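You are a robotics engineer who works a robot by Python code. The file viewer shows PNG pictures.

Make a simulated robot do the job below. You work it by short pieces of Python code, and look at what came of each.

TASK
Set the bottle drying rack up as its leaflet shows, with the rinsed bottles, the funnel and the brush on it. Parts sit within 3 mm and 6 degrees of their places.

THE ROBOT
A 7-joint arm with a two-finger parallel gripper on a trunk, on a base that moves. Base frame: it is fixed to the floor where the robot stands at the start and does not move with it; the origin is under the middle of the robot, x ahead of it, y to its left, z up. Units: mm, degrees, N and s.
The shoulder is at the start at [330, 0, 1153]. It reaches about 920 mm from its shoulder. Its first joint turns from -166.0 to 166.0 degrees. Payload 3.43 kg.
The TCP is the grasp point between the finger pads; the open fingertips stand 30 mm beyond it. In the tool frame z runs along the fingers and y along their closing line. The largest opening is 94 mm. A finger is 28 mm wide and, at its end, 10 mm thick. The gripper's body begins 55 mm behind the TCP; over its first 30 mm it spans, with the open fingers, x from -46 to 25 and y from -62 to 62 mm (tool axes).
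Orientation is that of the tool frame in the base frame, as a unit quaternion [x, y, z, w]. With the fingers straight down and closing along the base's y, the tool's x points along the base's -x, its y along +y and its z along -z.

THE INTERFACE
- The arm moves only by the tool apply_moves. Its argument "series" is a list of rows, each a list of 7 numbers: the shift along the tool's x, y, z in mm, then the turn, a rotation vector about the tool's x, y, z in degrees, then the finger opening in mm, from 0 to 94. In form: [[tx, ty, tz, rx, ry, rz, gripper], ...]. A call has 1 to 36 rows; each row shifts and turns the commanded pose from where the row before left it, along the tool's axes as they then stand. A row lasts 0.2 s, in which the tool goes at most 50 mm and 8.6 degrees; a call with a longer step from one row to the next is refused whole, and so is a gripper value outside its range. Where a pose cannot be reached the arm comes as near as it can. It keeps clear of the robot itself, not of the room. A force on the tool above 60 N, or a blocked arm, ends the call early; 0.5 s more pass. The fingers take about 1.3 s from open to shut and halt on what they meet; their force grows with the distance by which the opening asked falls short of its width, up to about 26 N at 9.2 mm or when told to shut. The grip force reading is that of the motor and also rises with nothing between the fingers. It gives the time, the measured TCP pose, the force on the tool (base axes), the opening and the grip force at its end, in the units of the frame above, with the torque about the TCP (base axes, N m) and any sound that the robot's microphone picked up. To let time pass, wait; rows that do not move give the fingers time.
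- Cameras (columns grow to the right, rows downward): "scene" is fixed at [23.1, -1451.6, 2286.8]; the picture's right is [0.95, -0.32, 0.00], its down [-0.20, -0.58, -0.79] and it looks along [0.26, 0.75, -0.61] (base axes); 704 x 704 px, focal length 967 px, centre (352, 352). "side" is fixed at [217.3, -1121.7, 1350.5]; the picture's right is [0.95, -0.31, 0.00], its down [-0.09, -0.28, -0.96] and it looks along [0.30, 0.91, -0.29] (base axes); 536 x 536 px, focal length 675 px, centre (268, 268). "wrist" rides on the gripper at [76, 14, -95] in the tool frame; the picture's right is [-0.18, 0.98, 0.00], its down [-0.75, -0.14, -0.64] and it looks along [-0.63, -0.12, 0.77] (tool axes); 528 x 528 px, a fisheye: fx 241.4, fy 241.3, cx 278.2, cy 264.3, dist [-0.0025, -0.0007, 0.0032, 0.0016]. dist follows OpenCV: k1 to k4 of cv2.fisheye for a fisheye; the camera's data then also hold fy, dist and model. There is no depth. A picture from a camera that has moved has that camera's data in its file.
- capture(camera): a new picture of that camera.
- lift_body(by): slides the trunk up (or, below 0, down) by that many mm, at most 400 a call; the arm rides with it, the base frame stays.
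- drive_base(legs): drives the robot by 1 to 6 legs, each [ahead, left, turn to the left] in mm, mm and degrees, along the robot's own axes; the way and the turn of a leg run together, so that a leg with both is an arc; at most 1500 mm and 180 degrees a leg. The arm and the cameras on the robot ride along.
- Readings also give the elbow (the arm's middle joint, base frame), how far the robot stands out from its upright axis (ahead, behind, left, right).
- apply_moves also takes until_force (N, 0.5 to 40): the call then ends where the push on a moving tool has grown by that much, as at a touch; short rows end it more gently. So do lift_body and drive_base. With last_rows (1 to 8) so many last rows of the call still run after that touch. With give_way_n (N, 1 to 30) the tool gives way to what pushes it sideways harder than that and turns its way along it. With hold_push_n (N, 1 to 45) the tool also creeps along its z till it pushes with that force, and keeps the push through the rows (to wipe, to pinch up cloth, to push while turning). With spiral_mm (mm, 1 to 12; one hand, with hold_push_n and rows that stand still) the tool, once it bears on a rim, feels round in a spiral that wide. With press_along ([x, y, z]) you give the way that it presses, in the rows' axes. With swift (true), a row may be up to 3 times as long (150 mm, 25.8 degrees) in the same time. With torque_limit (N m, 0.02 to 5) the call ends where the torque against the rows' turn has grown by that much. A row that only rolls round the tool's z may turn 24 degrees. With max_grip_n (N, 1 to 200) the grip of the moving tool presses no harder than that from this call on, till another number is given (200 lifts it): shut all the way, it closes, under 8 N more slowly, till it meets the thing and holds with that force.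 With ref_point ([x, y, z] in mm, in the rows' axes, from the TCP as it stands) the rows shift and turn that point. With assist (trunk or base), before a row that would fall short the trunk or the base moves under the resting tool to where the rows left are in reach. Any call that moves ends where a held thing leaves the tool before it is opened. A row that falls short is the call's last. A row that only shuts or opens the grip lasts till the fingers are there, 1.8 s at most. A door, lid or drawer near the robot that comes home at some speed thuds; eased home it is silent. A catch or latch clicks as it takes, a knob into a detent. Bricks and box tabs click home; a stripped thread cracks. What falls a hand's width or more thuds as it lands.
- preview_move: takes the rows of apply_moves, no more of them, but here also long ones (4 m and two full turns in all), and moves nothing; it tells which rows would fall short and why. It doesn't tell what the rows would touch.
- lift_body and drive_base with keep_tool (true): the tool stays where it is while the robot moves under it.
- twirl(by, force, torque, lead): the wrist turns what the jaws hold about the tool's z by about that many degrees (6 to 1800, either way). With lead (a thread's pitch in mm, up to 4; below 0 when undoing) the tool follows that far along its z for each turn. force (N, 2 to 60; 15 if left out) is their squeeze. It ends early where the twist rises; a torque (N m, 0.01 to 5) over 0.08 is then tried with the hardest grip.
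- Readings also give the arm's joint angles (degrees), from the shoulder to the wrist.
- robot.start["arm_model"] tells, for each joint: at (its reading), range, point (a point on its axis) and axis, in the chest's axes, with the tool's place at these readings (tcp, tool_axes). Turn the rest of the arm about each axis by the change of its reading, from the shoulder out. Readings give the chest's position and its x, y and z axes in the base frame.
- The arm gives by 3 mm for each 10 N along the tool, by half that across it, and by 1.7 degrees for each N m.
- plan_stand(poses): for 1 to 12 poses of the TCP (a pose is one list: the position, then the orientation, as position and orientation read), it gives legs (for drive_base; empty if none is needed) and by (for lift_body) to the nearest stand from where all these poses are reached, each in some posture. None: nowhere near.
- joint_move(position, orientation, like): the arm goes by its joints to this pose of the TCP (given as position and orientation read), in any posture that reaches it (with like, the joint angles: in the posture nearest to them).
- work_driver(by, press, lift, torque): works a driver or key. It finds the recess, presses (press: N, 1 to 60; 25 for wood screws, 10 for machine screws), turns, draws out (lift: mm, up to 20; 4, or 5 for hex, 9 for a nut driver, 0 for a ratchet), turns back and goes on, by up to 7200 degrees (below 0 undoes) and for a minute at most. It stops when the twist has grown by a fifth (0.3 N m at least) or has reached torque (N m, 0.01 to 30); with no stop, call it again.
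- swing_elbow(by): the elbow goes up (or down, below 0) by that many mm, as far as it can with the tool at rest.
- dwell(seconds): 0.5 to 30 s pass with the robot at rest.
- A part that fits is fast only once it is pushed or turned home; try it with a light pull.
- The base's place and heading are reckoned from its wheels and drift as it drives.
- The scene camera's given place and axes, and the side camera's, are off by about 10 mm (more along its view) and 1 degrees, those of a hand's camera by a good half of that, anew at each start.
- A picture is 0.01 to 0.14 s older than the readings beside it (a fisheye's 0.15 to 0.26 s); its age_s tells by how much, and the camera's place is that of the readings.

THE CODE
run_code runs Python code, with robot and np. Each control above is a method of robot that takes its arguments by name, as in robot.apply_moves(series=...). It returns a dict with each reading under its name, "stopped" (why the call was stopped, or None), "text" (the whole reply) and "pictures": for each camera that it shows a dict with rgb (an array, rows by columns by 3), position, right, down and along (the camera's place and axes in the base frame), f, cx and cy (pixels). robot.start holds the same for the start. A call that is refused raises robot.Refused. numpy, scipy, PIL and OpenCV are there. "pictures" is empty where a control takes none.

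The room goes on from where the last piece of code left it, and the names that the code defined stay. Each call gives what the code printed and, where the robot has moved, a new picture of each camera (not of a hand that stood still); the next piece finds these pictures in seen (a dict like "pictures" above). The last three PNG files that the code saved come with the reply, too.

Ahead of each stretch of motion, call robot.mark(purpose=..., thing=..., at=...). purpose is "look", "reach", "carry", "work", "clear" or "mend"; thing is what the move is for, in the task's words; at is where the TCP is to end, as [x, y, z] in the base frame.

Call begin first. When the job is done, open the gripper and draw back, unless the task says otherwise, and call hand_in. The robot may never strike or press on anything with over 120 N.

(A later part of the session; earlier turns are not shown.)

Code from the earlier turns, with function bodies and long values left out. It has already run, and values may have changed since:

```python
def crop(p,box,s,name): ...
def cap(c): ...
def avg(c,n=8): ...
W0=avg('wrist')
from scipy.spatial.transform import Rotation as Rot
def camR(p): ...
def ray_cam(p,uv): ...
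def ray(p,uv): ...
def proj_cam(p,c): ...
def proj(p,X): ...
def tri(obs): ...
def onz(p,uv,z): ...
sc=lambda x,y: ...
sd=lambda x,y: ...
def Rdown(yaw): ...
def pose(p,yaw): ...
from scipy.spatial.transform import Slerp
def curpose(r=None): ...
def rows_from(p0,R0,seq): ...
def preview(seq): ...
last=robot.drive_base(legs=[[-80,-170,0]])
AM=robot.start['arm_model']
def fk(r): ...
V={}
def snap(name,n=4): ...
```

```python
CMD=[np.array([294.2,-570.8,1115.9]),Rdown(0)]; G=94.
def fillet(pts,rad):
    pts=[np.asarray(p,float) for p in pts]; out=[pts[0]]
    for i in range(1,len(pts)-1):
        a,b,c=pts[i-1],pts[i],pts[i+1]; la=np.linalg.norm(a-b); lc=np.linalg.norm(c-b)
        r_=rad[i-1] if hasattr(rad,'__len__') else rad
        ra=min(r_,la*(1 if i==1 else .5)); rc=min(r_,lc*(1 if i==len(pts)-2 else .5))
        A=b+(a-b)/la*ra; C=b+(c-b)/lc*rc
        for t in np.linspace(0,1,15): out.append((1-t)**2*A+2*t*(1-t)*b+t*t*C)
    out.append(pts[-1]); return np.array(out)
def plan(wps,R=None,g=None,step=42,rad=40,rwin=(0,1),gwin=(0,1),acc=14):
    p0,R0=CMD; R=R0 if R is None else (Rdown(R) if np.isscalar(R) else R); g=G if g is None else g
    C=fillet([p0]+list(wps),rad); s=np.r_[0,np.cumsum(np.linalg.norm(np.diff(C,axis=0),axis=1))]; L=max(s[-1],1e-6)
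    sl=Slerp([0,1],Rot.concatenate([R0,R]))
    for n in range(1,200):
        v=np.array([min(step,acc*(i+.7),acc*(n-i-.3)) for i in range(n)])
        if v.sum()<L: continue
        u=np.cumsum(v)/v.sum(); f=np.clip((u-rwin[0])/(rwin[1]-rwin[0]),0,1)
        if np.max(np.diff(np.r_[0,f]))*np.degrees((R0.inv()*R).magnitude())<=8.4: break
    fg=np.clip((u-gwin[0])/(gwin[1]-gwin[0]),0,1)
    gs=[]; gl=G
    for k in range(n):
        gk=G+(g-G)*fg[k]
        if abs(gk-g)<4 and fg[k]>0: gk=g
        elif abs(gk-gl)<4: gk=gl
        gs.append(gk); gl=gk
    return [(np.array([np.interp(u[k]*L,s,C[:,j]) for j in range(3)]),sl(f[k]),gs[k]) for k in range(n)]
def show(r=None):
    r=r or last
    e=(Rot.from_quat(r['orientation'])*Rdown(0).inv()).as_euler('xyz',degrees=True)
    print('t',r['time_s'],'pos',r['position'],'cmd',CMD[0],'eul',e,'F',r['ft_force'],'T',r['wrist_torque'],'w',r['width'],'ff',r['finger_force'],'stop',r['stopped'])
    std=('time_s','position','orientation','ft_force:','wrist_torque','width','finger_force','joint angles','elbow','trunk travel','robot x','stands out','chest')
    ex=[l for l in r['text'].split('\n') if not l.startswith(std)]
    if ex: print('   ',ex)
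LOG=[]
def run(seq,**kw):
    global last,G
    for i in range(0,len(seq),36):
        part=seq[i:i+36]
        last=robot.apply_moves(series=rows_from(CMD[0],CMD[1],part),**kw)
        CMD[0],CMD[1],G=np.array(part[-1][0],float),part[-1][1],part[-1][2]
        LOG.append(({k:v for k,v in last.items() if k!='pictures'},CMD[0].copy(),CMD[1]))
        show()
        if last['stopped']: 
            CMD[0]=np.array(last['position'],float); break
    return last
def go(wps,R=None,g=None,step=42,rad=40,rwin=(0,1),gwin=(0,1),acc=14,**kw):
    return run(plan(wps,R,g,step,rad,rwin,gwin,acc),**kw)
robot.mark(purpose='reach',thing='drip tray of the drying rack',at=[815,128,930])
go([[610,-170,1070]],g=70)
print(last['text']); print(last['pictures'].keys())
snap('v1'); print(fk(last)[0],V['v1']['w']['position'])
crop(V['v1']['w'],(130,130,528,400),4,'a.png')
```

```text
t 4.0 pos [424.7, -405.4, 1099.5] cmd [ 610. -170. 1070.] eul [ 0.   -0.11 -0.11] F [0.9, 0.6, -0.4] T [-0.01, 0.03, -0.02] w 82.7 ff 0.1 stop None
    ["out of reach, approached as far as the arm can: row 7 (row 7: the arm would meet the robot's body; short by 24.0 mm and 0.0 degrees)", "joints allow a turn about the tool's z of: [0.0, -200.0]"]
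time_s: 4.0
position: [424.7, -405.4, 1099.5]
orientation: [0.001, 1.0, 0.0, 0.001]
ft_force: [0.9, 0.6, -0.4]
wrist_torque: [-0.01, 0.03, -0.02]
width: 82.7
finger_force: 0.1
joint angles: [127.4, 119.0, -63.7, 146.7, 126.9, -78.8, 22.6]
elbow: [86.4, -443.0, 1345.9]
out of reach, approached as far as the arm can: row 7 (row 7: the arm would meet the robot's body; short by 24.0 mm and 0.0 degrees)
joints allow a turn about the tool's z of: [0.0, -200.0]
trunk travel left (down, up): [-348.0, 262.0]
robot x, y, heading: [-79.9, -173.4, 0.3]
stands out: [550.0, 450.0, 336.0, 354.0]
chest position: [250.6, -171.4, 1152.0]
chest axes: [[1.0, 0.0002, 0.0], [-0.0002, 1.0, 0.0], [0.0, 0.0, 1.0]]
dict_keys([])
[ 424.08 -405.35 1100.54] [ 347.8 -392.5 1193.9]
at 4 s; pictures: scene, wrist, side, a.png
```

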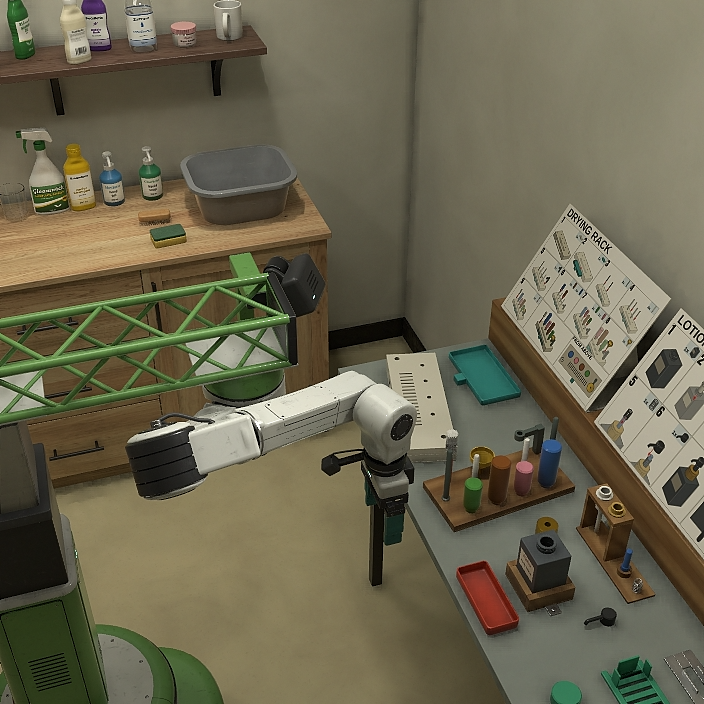

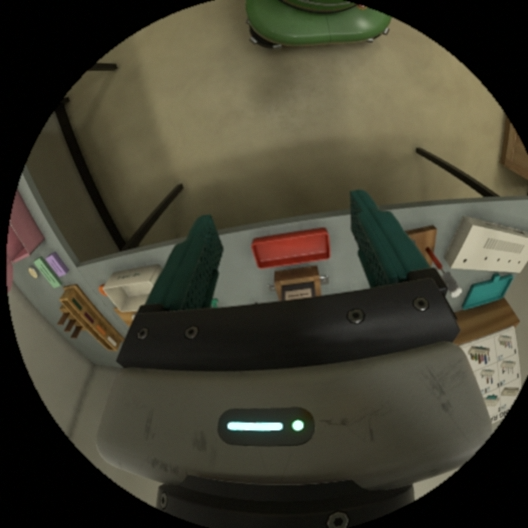

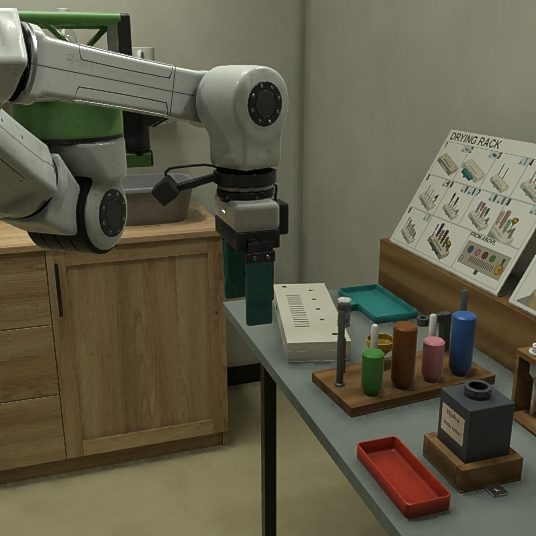

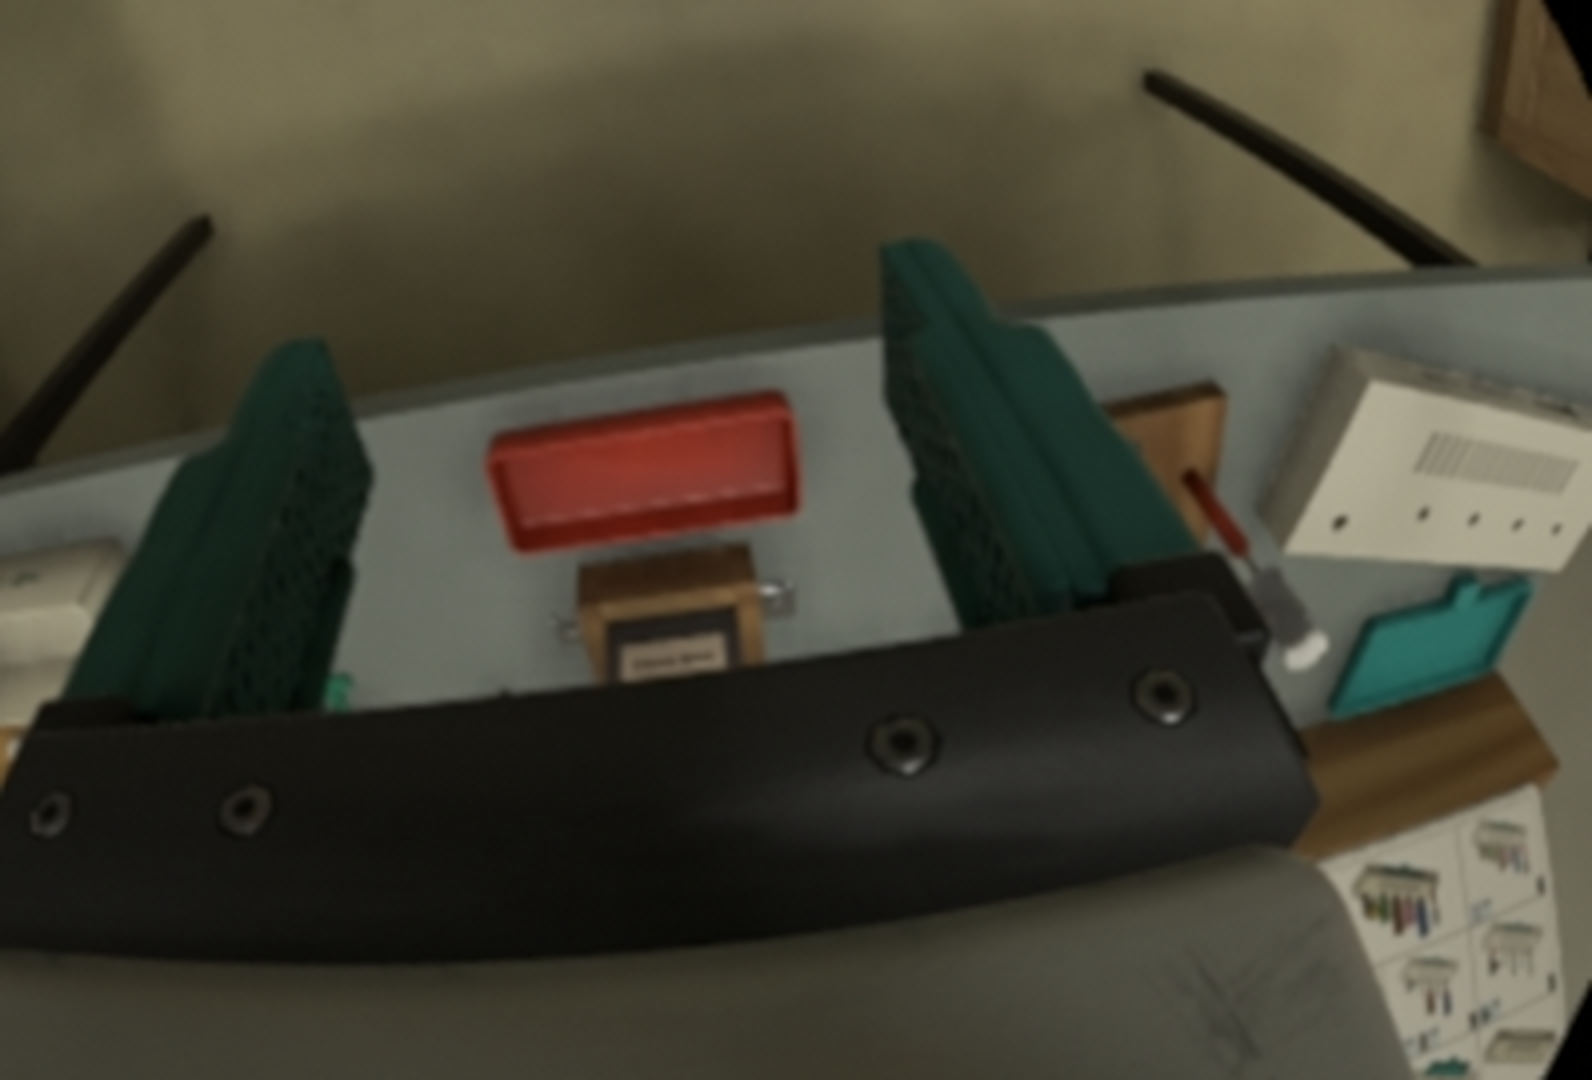

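```python
CMD[0]=np.array([424.2,-405.7,1099.6]); G=82.7
def run(seq,check=True,**kw):
    global last,G
    for i in range(0,len(seq),36):
        part=seq[i:i+36]; rows=rows_from(CMD[0],CMD[1],part)
        if check:
            t=robot.preview_move(series=rows)['text']
            if 'every row is in reach' not in t: raise RuntimeError(t)
        last=robot.apply_moves(series=rows,**kw)
        CMD[0],CMD[1],G=np.array(part[-1][0],float),part[-1][1],part[-1][2]
        LOG.append(({k:v for k,v in last.items() if k!='pictures'},CMD[0].copy(),CMD[1]))
        show()
        if last['stopped'] or 'out of reach' in last['text']: 
            CMD[0]=(np.array(last['position'],float)+fk(last)[0])/2; print('ENDED EARLY, cmd reset',CMD[0]); break
    return last
robot.mark(purpose='reach',thing='drip tray of the drying rack',at=[815,128,930])
go([[600,-350,1085],[690,-180,1060]],g=70,rad=100)
print(last['joint angles'],last['elbow'])
snap('v2'); print(fk(last)[0],V['v2']['w']['position'])
crop(V['v2']['w'],(130,80,528,380),4,'a.png')
```

```text
t 7.4 pos [691.5, -180.9, 1056.9] cmd [ 690. -180. 1060.] eul [-0.23 -0.11 -0.11] F [0.4, -0.4, -0.3] T [-0.01, 0.02, -0.04] w 69.9 ff 0.2 stop None
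    ["joints allow a turn about the tool's z of: [100.0, -240.0]"]
[57.0, 106.3, -81.2, 124.3, 108.1, -88.0, 68.4] [474.8, -447.8, 1262.3]
[ 692.27 -180.17 1057.32] [ 615.9 -167.2 1151.3]
at 7 s; pictures: scene, wrist, side, a.png
```

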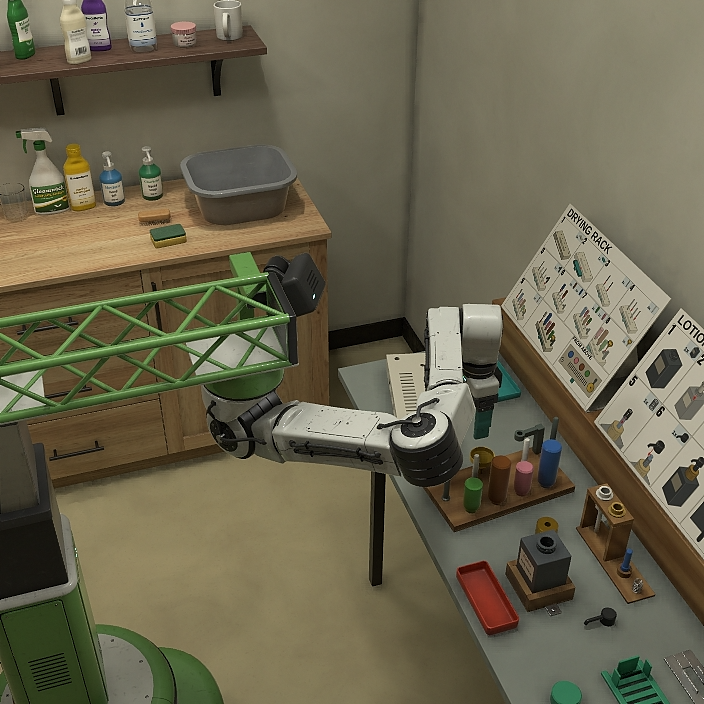

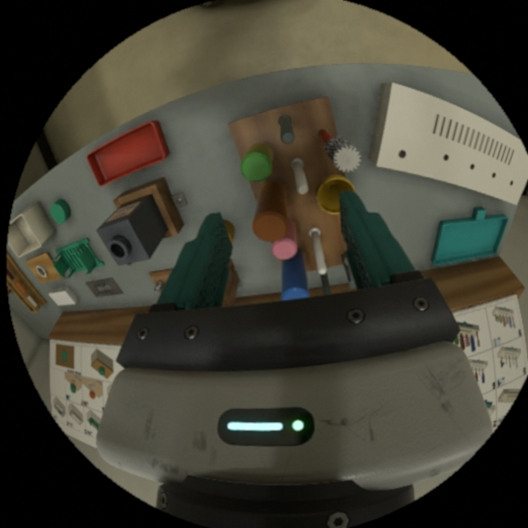

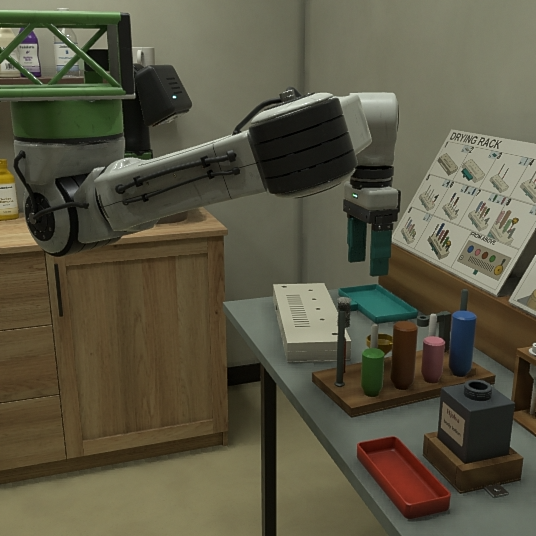

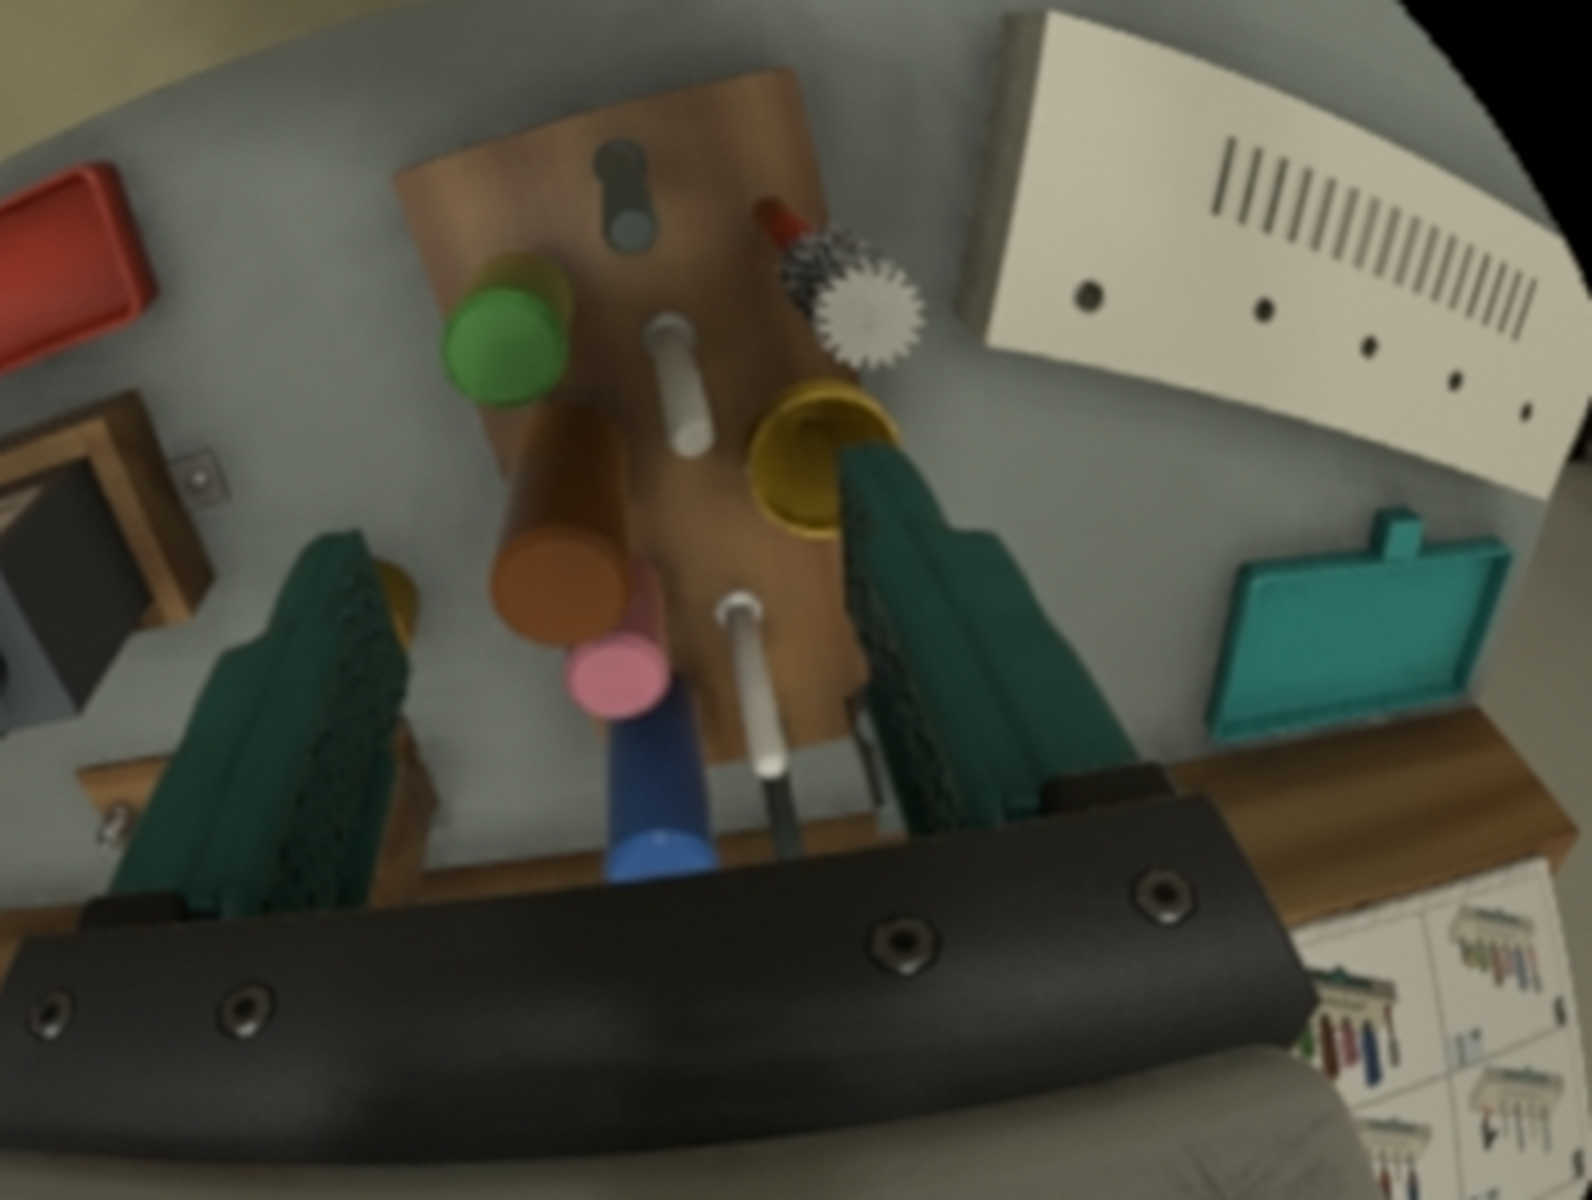

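```python
go([[755,-15,995]],g=55)
snap('v3'); print(fk(last)[0],V['v3']['w']['position'])
crop(V['v3']['w'],(30,40,500,340),3.4,'a.png')
```

```text
t 9.4 pos [758.4, -13.9, 991.9] cmd [755. -15. 995.] eul [-0.11  0.11 -0.23] F [-0.4, 0.2, 0.7] T [-0.01, 0.01, -0.03] w 55.0 ff 0.1 stop None
    ["joints allow a turn about the tool's z of: [100.0, -250.0]"]
[757.11 -13.33 992.6 ] [ 681.8    0.7 1087.2]
at 9 s; pictures: scene, wrist, side, a.png
```

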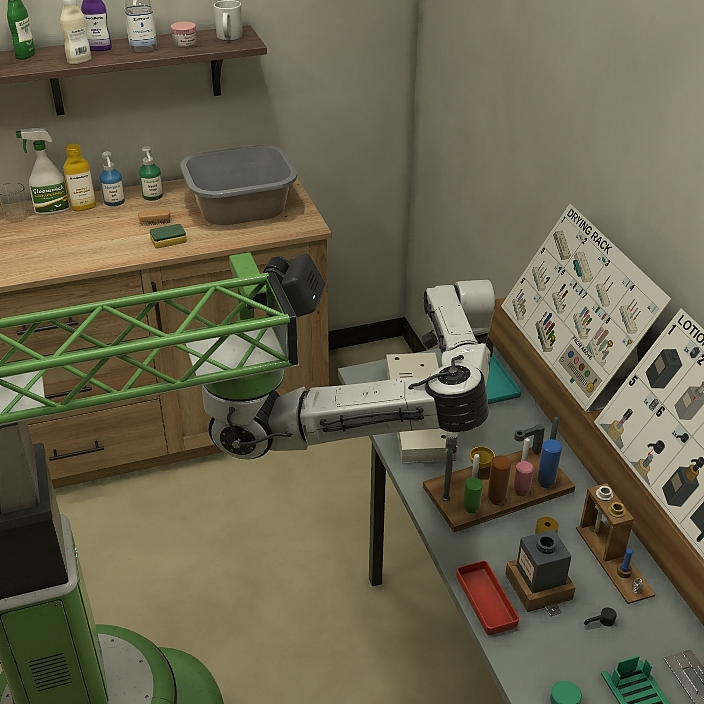

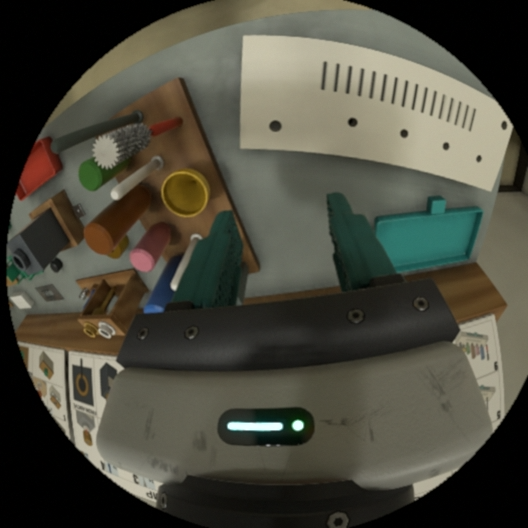

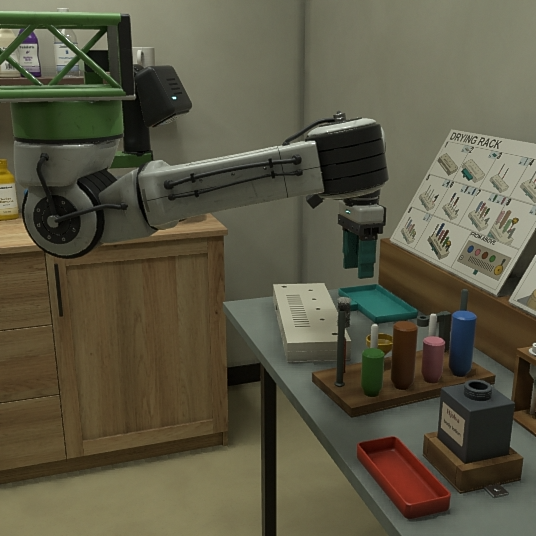

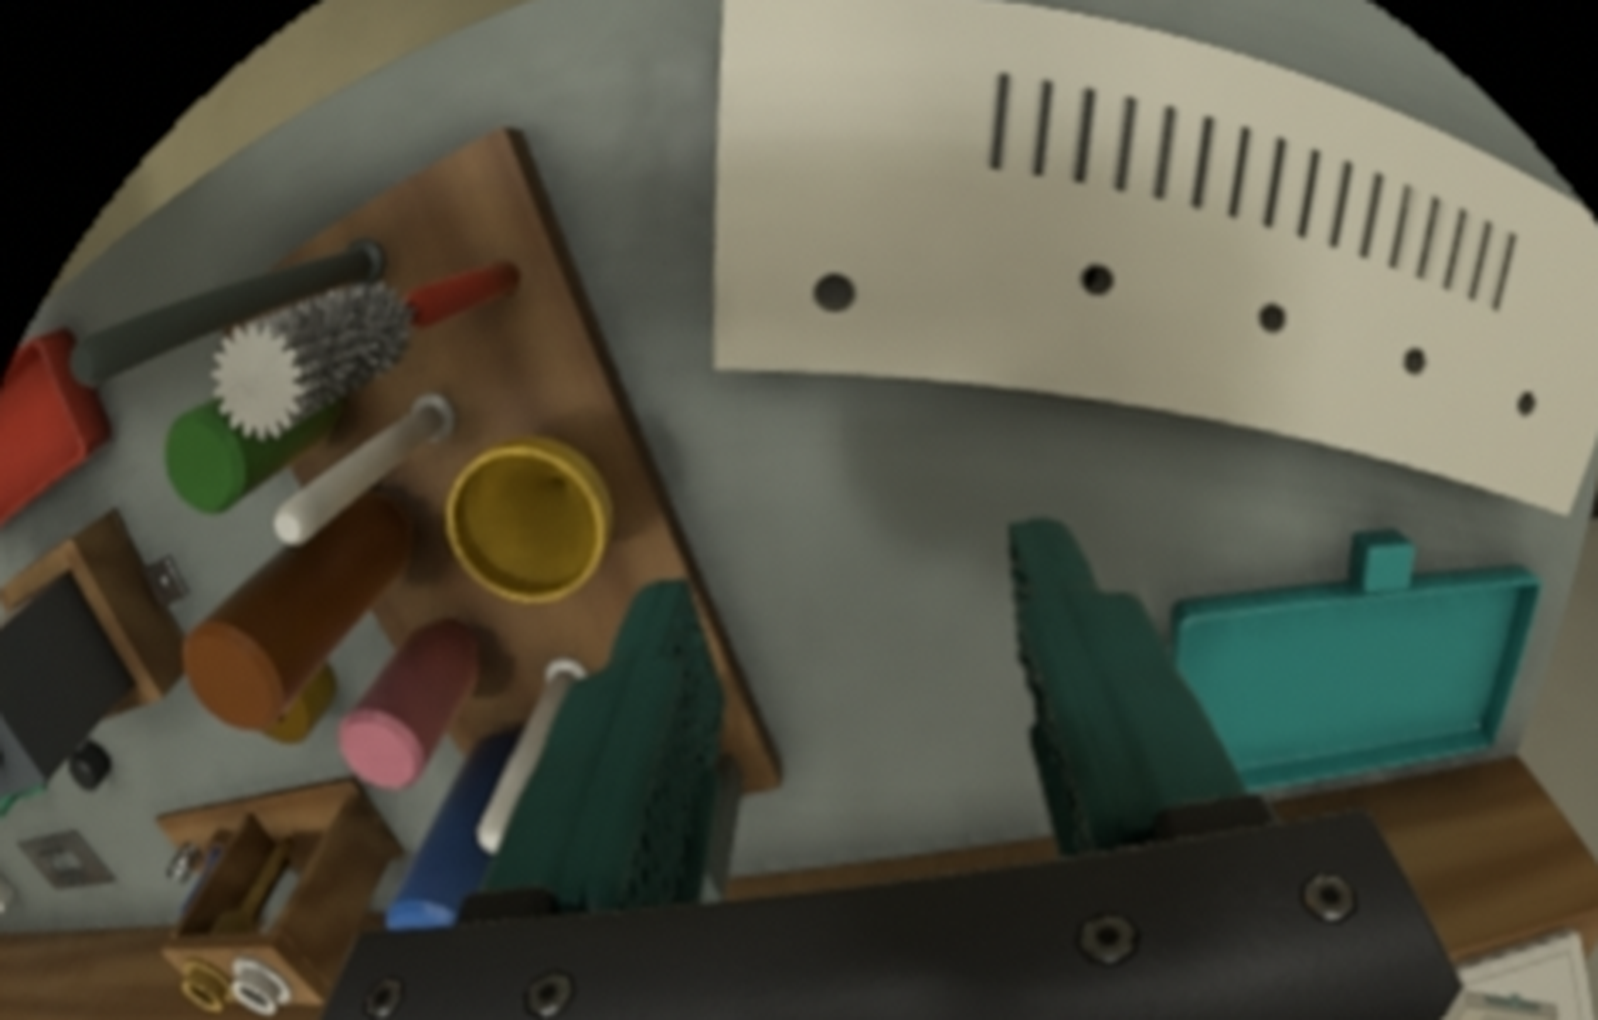

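```python
c2=lambda x,y:np.array([130+x/4-.5,80+y/4-.5]); c3=lambda x,y:np.array([30+x/3.4-.5,40+y/3.4-.5]); c1=lambda x,y:np.array([130+x/4-.5,130+y/4-.5])
pw={'h5':((1089,296),(834,292)),'h4':((1264,310),(1097,279)),'h3':((1369,347),(1272,318)),'h2':((1455,380),(1414,361)),'h1':((1526,411),(1526,403)),
'bBR':((987,344),(714,367)),'bBL':((1546,498),(1567,514)),'hand':((1403,538),(1388,566)),'tFR':((1244,570),(1177,609)),'tFL':((1511,548),(1539,577)),'wA':((790,68),(505,129)),
'brush':((870,314),(258,379)),'green':((505,347),(205,457)),'brown':((560,586),(234,673)),'pink':((617,678),(380,746)),'pegS1':((690,437),(290,524))}
for k,(a,b) in pw.items(): print(k,*tri([(V['v2']['w'],c2(*a)),(V['v3']['w'],c3(*b))]))
```

```text
h5 [711.46  -8.93 832.65] [array([ 0.1, -0.3]), array([-0.1,  0.4])]
h4 [717.78  70.35 833.06] [array([ 0.1, -0.2]), array([-0.1,  0.4])]
h3 [732.58 129.09 834.26] [array([ 0.1, -0.2]), array([-0.1,  0.2])]
h2 [747.19 188.33 834.31] [array([ 0., -0.]), array([-0. ,  0.1])]
h1 [762.11 247.98 834.23] [array([ 0. , -0.1]), array([-0. ,  0.1])]
bBR [727.09 -49.56 833.15] [array([ 0.1, -0.4]), array([-0.1,  0.6])]
bBL [810.13 284.17 835.8 ] [array([ 0., -0.]), array([-0.,  0.])]
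hand [846.37 207.28 806.55] [array([ 0. , -0.1]), array([-0. ,  0.2])]
tFR [862.64 108.28 796.46] [array([ 0. , -0.2]), array([-0. ,  0.2])]
tFL [861.63 311.15 802.97] [array([ 0. , -0.2]), array([-0.1,  0.3])]
wA [ 626.96 -103.35  802.43] [array([ 0.1, -0.3]), array([-0. ,  0.3])]
brush [ 678.46 -118.34  944.81] [array([ 0.1, -0.4]), array([0. , 0.6])]
green [ 691.44 -208.62  878.03] [array([ 0.1, -0.9]), array([0., 1.])]
brown [ 753.04 -204.06  915.2 ] [array([-0. , -0.9]), array([0.1, 1. ])]
pink [ 813.47 -197.79  879.76] [array([-0.1, -1.2]), array([0.1, 1.4])]
pegS1 [ 718.51 -161.19  906.07] [array([ 0. , -0.6]), array([0. , 0.7])]
at 9 s; pictures: none, as the robot has not moved
```

```python
preview([([843,207,885],0),([846,208,824],0),([846,208,885],0),([525,178,885],-14),([525,178,826],-14),([635,150,826],-14),([635,150,1000],-14),([655,-168,1000],6),([655,-168,930],6),([655,-168,1080],6),([762,248,1000],-14),([905,-143,1000],6),([905,-143,930],6)])
preview([([843,207,885],0),([860,215,824],0)])
```

```text
every row is in reach
would fall short: row 2 (row 2: the arm is stretched; short by 21.0 mm and 0.0 degrees; the last pose is in reach with the trunk moved by -100.0 mm; with assist the robot looks for a place from which the rows are in reach)
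at 9 s; pictures: scene, wrist, side
```

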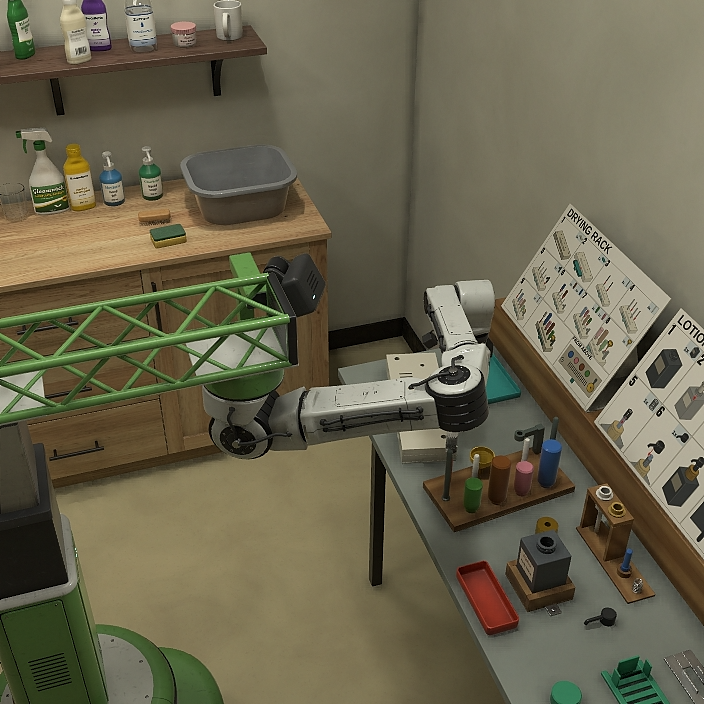

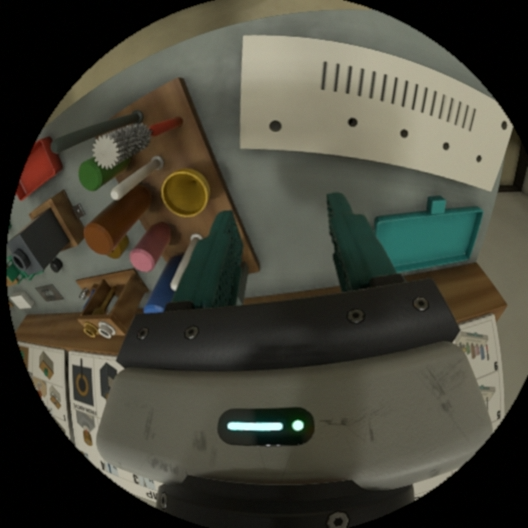

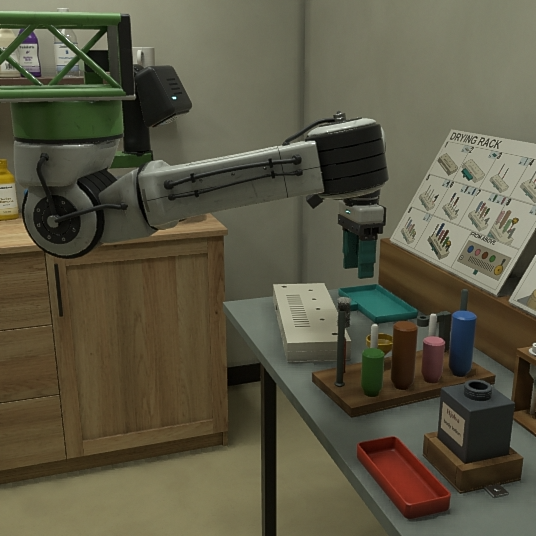

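```python
robot.mark(purpose='reach',thing='drip tray of the drying rack',at=[843,207,880])
last=robot.drive_base(legs=[[20,60,0]]); print(last['text'])
def best(r=None):
    r=r or last
    p=cap('wrist'); R=Rot.from_quat(r['orientation'])
    a=np.array(r['position']); b=fk(r)[0]; c=np.array(p['position'])-R.apply([76,14,-95])
    return 0.4*a+0.25*b+0.35*c
CMD[0]=best(); print(CMD[0])
snap('v4')
go([[830,175,925],[842,207,880]],g=45,rad=60)
snap('v5'); print(best(),fk(last)[0],V['v5']['w']['position'])
crop(V['v4']['w'],(30,10,500,340),3.4,'a.png');crop(V['v5']['w'],(30,10,500,340),3.4,'b.png')
```

```text
time_s: 10.6
position: [775.9, 47.0, 992.2]
orientation: [0.002, 1.0, 0.0, -0.001]
ft_force: [-0.2, 0.1, -0.2]
wrist_torque: [0.01, 0.01, 0.0]
width: 55.0
finger_force: 0.0
joint angles: [28.7, 101.7, -92.6, 107.3, 100.5, -84.1, 78.1]
elbow: [609.9, -255.8, 1223.3]
trunk travel left (down, up): [-347.0, 263.0]
robot x, y, heading: [-59.5, -111.0, 0.1]
stands out: [882.0, 450.0, 328.0, 329.0]
chest position: [271.2, -110.1, 1151.9]
chest axes: [[1.0, 0.001, -0.0003], [-0.001, 1.0, -0.0001], [0.0003, 0.0001, 1.0]]
[776.01  47.05 993.12]
t 13.3 pos [843.7, 208.2, 879.2] cmd [842. 207. 880.] eul [ 0.11  0.11 -0.23] F [0.6, 0.3, -0.2] T [0.02, 0.02, 0.02] w 44.8 ff 0.0 stop None
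    ["joints allow a turn about the tool's z of: [100.0, -240.0]"]
[844.05 208.24 878.81] [844.06 208.54 878.75] [768.7 222.2 973.6]
at 13 s; pictures: scene, wrist, side, a.png, b.png
```

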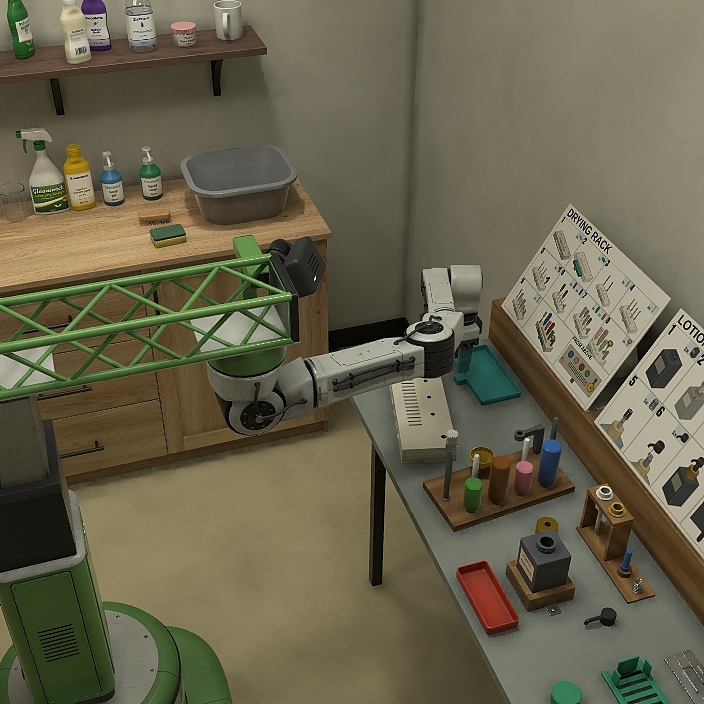

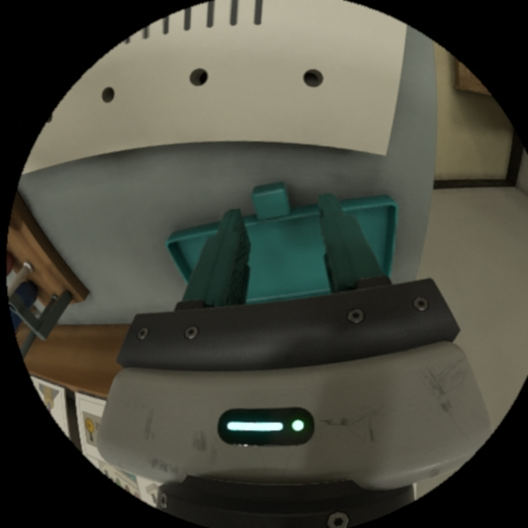

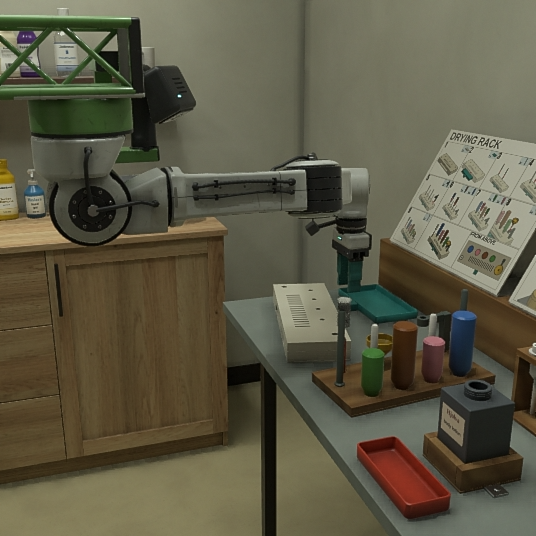

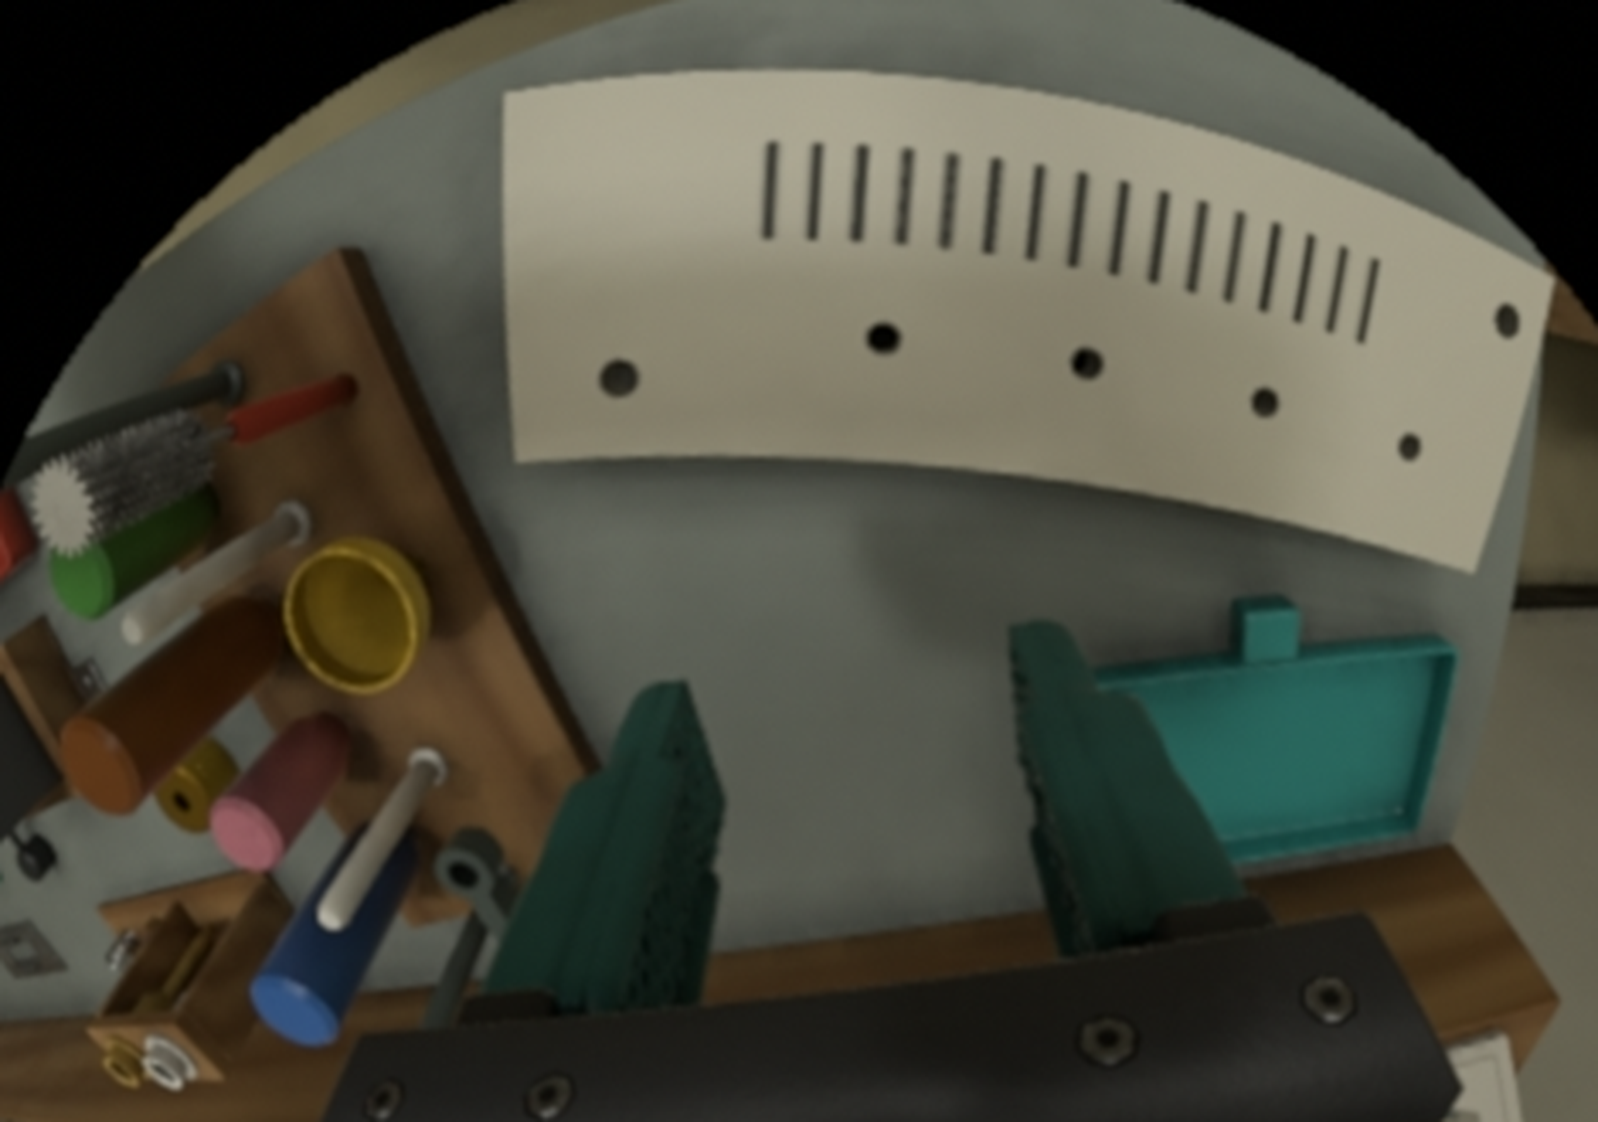

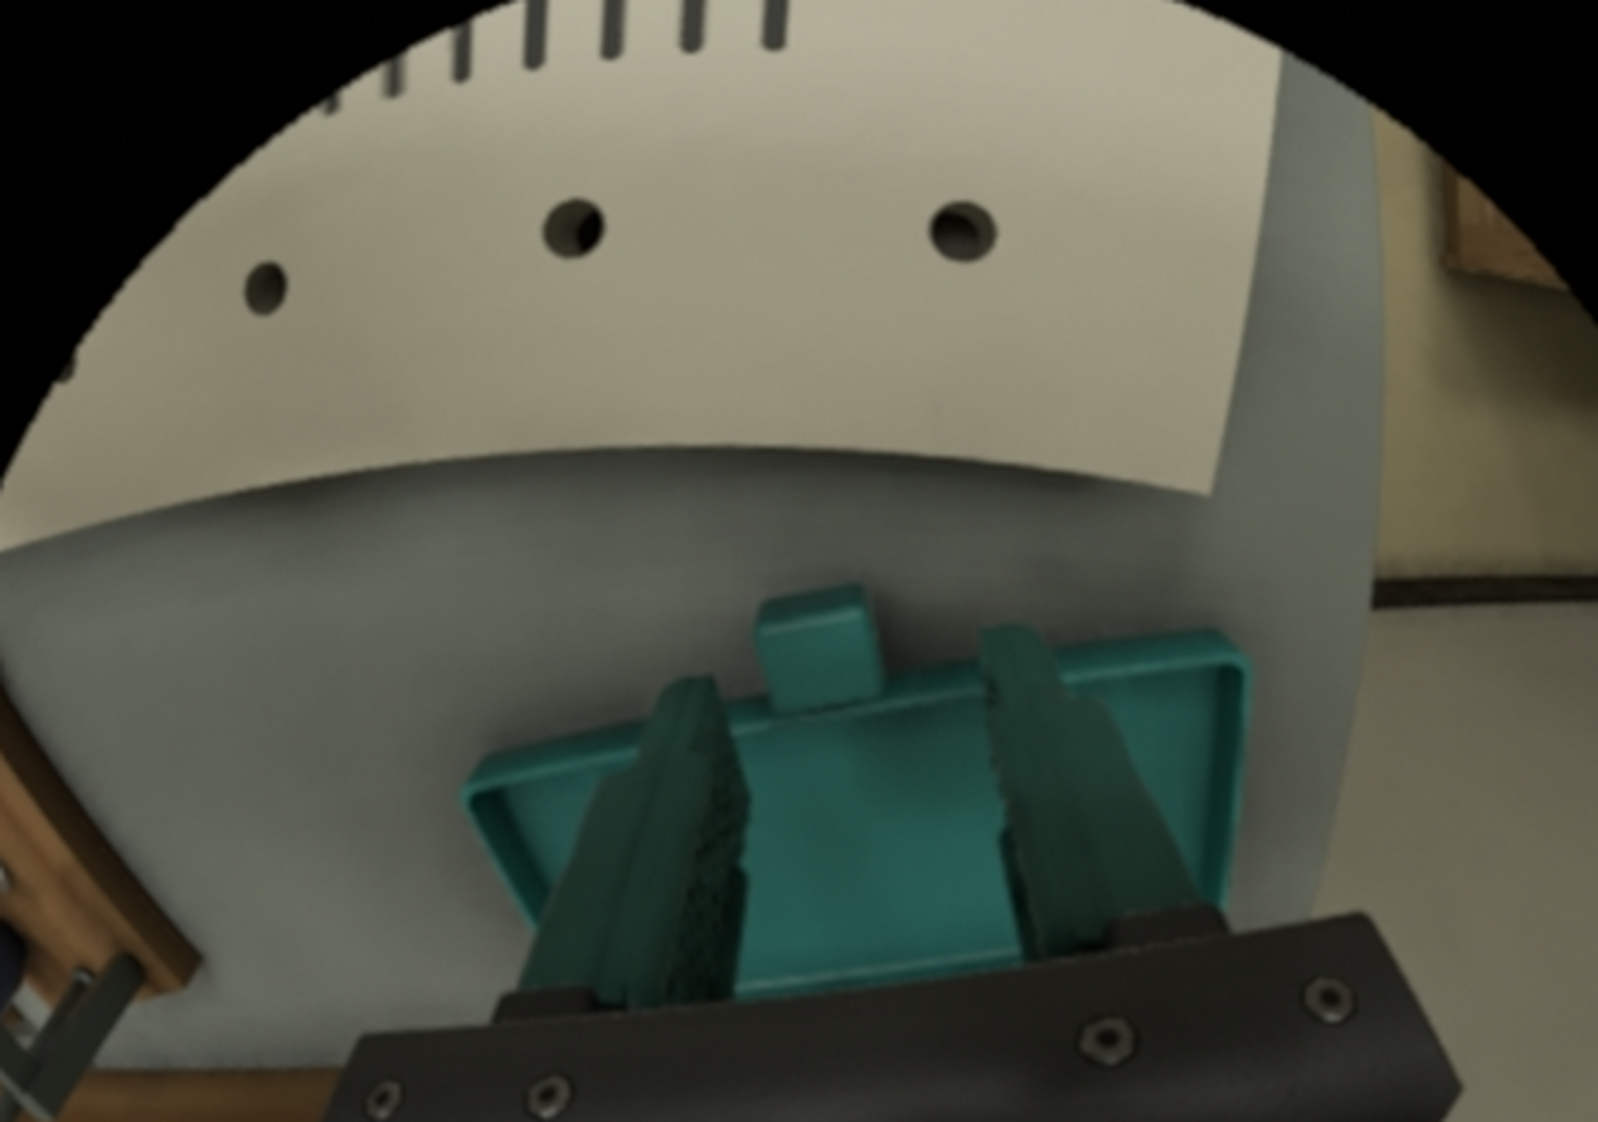

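```python
from scipy.ndimage import map_coordinates, gaussian_filter
WI={k:V['v5']['w'][k] for k in ('f','fy','cx','cy','dist','model')}
def toolR_from_cam(p): return camR(p)@RC0.T
# nominal camera axes in the tool frame
RC0=Rot.from_matrix([Rot.from_quat(V[k]['r']['orientation']).as_matrix().T@camR(V[k]['w']) for k in V]).mean().as_matrix()
print(RC0.T.round(4).tolist())
def tool_meas(v):
    r=v['r']; Ra=Rot.from_quat(r['orientation']); Rb=Rot.from_matrix(toolR_from_cam(v['w'])); pf,Rf=fk(r)
    R=Rot.concatenate([Ra,Rb,Rf]).mean()
    a=np.array(r['position']); c=np.array(v['w']['position'])-R.apply([76,14,-95])
    return 0.4*a+0.25*pf+0.35*c,R,(a,pf,c,Ra,Rb,Rf)
for k in V:
    p,R,(a,pf,c,Ra,Rb,Rf)=tool_meas(V[k])
    print(k,p,a-p,pf-p,c-p,[(x*Rdown(0).inv()).as_rotvec(degrees=True) for x in (Ra,Rb,Rf)])
crop(V['v0']['w'],(140,170,440,320),5,'a.png'); crop(V['v4']['w'],(160,175,410,315),6,'b.png')
```

```text
[[-0.1846, 0.9828, -0.0005], [-0.7527, -0.1417, -0.6429], [-0.6319, -0.1183, 0.7659]]
v0 [ 294.03 -570.86 1115.9 ] [-0.73 -0.24 -0.2 ] [ 0.54 -0.    0.2 ] [0.45 0.28 0.08] [array([0., 0., 0.]), array([-0.04, -0.02, -0.06]), array([-0.01, -0.14, -0.05])]
v1 [ 424.27 -405.84 1099.59] [ 0.43  0.44 -0.09] [-0.19  0.48  0.95] [-0.36 -0.84 -0.57] [array([ 0.  , -0.11, -0.11]), array([-0.01, -0.02, -0.17]), array([-0.02, -0.13, -0.08])]
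v2 [ 691.92 -181.01 1056.89] [-0.42  0.11  0.01] [0.35 0.84 0.43] [ 0.23 -0.73 -0.31] [array([-0.23, -0.11, -0.11]), array([-0.23, -0.22, -0.14]), array([-0.19, -0.18, -0.17])]
v3 [757.77 -13.7  992.13] [ 0.63 -0.2  -0.23] [-0.66  0.37  0.48] [-0.25 -0.04 -0.08] [array([-0.11,  0.11, -0.23]), array([-0.08,  0.18, -0.25]), array([-0.05,  0.1 , -0.23])]
v4 [776.04  47.06 993.14] [-0.14 -0.06 -0.94] [0.21 0.71 0.28] [ 0.01 -0.45  0.88] [array([ 0.  ,  0.11, -0.23]), array([-0.06,  0.  , -0.12]), array([ 0.01,  0.07, -0.26])]
v5 [844.03 208.27 878.79] [-0.33 -0.07  0.41] [ 0.02  0.26 -0.05] [ 0.37 -0.1  -0.43] [array([ 0.11,  0.11, -0.23]), array([ 0.19,  0.19, -0.17]), array([ 0.12,  0.15, -0.21])]
at 13 s; pictures: a.png, b.png
```

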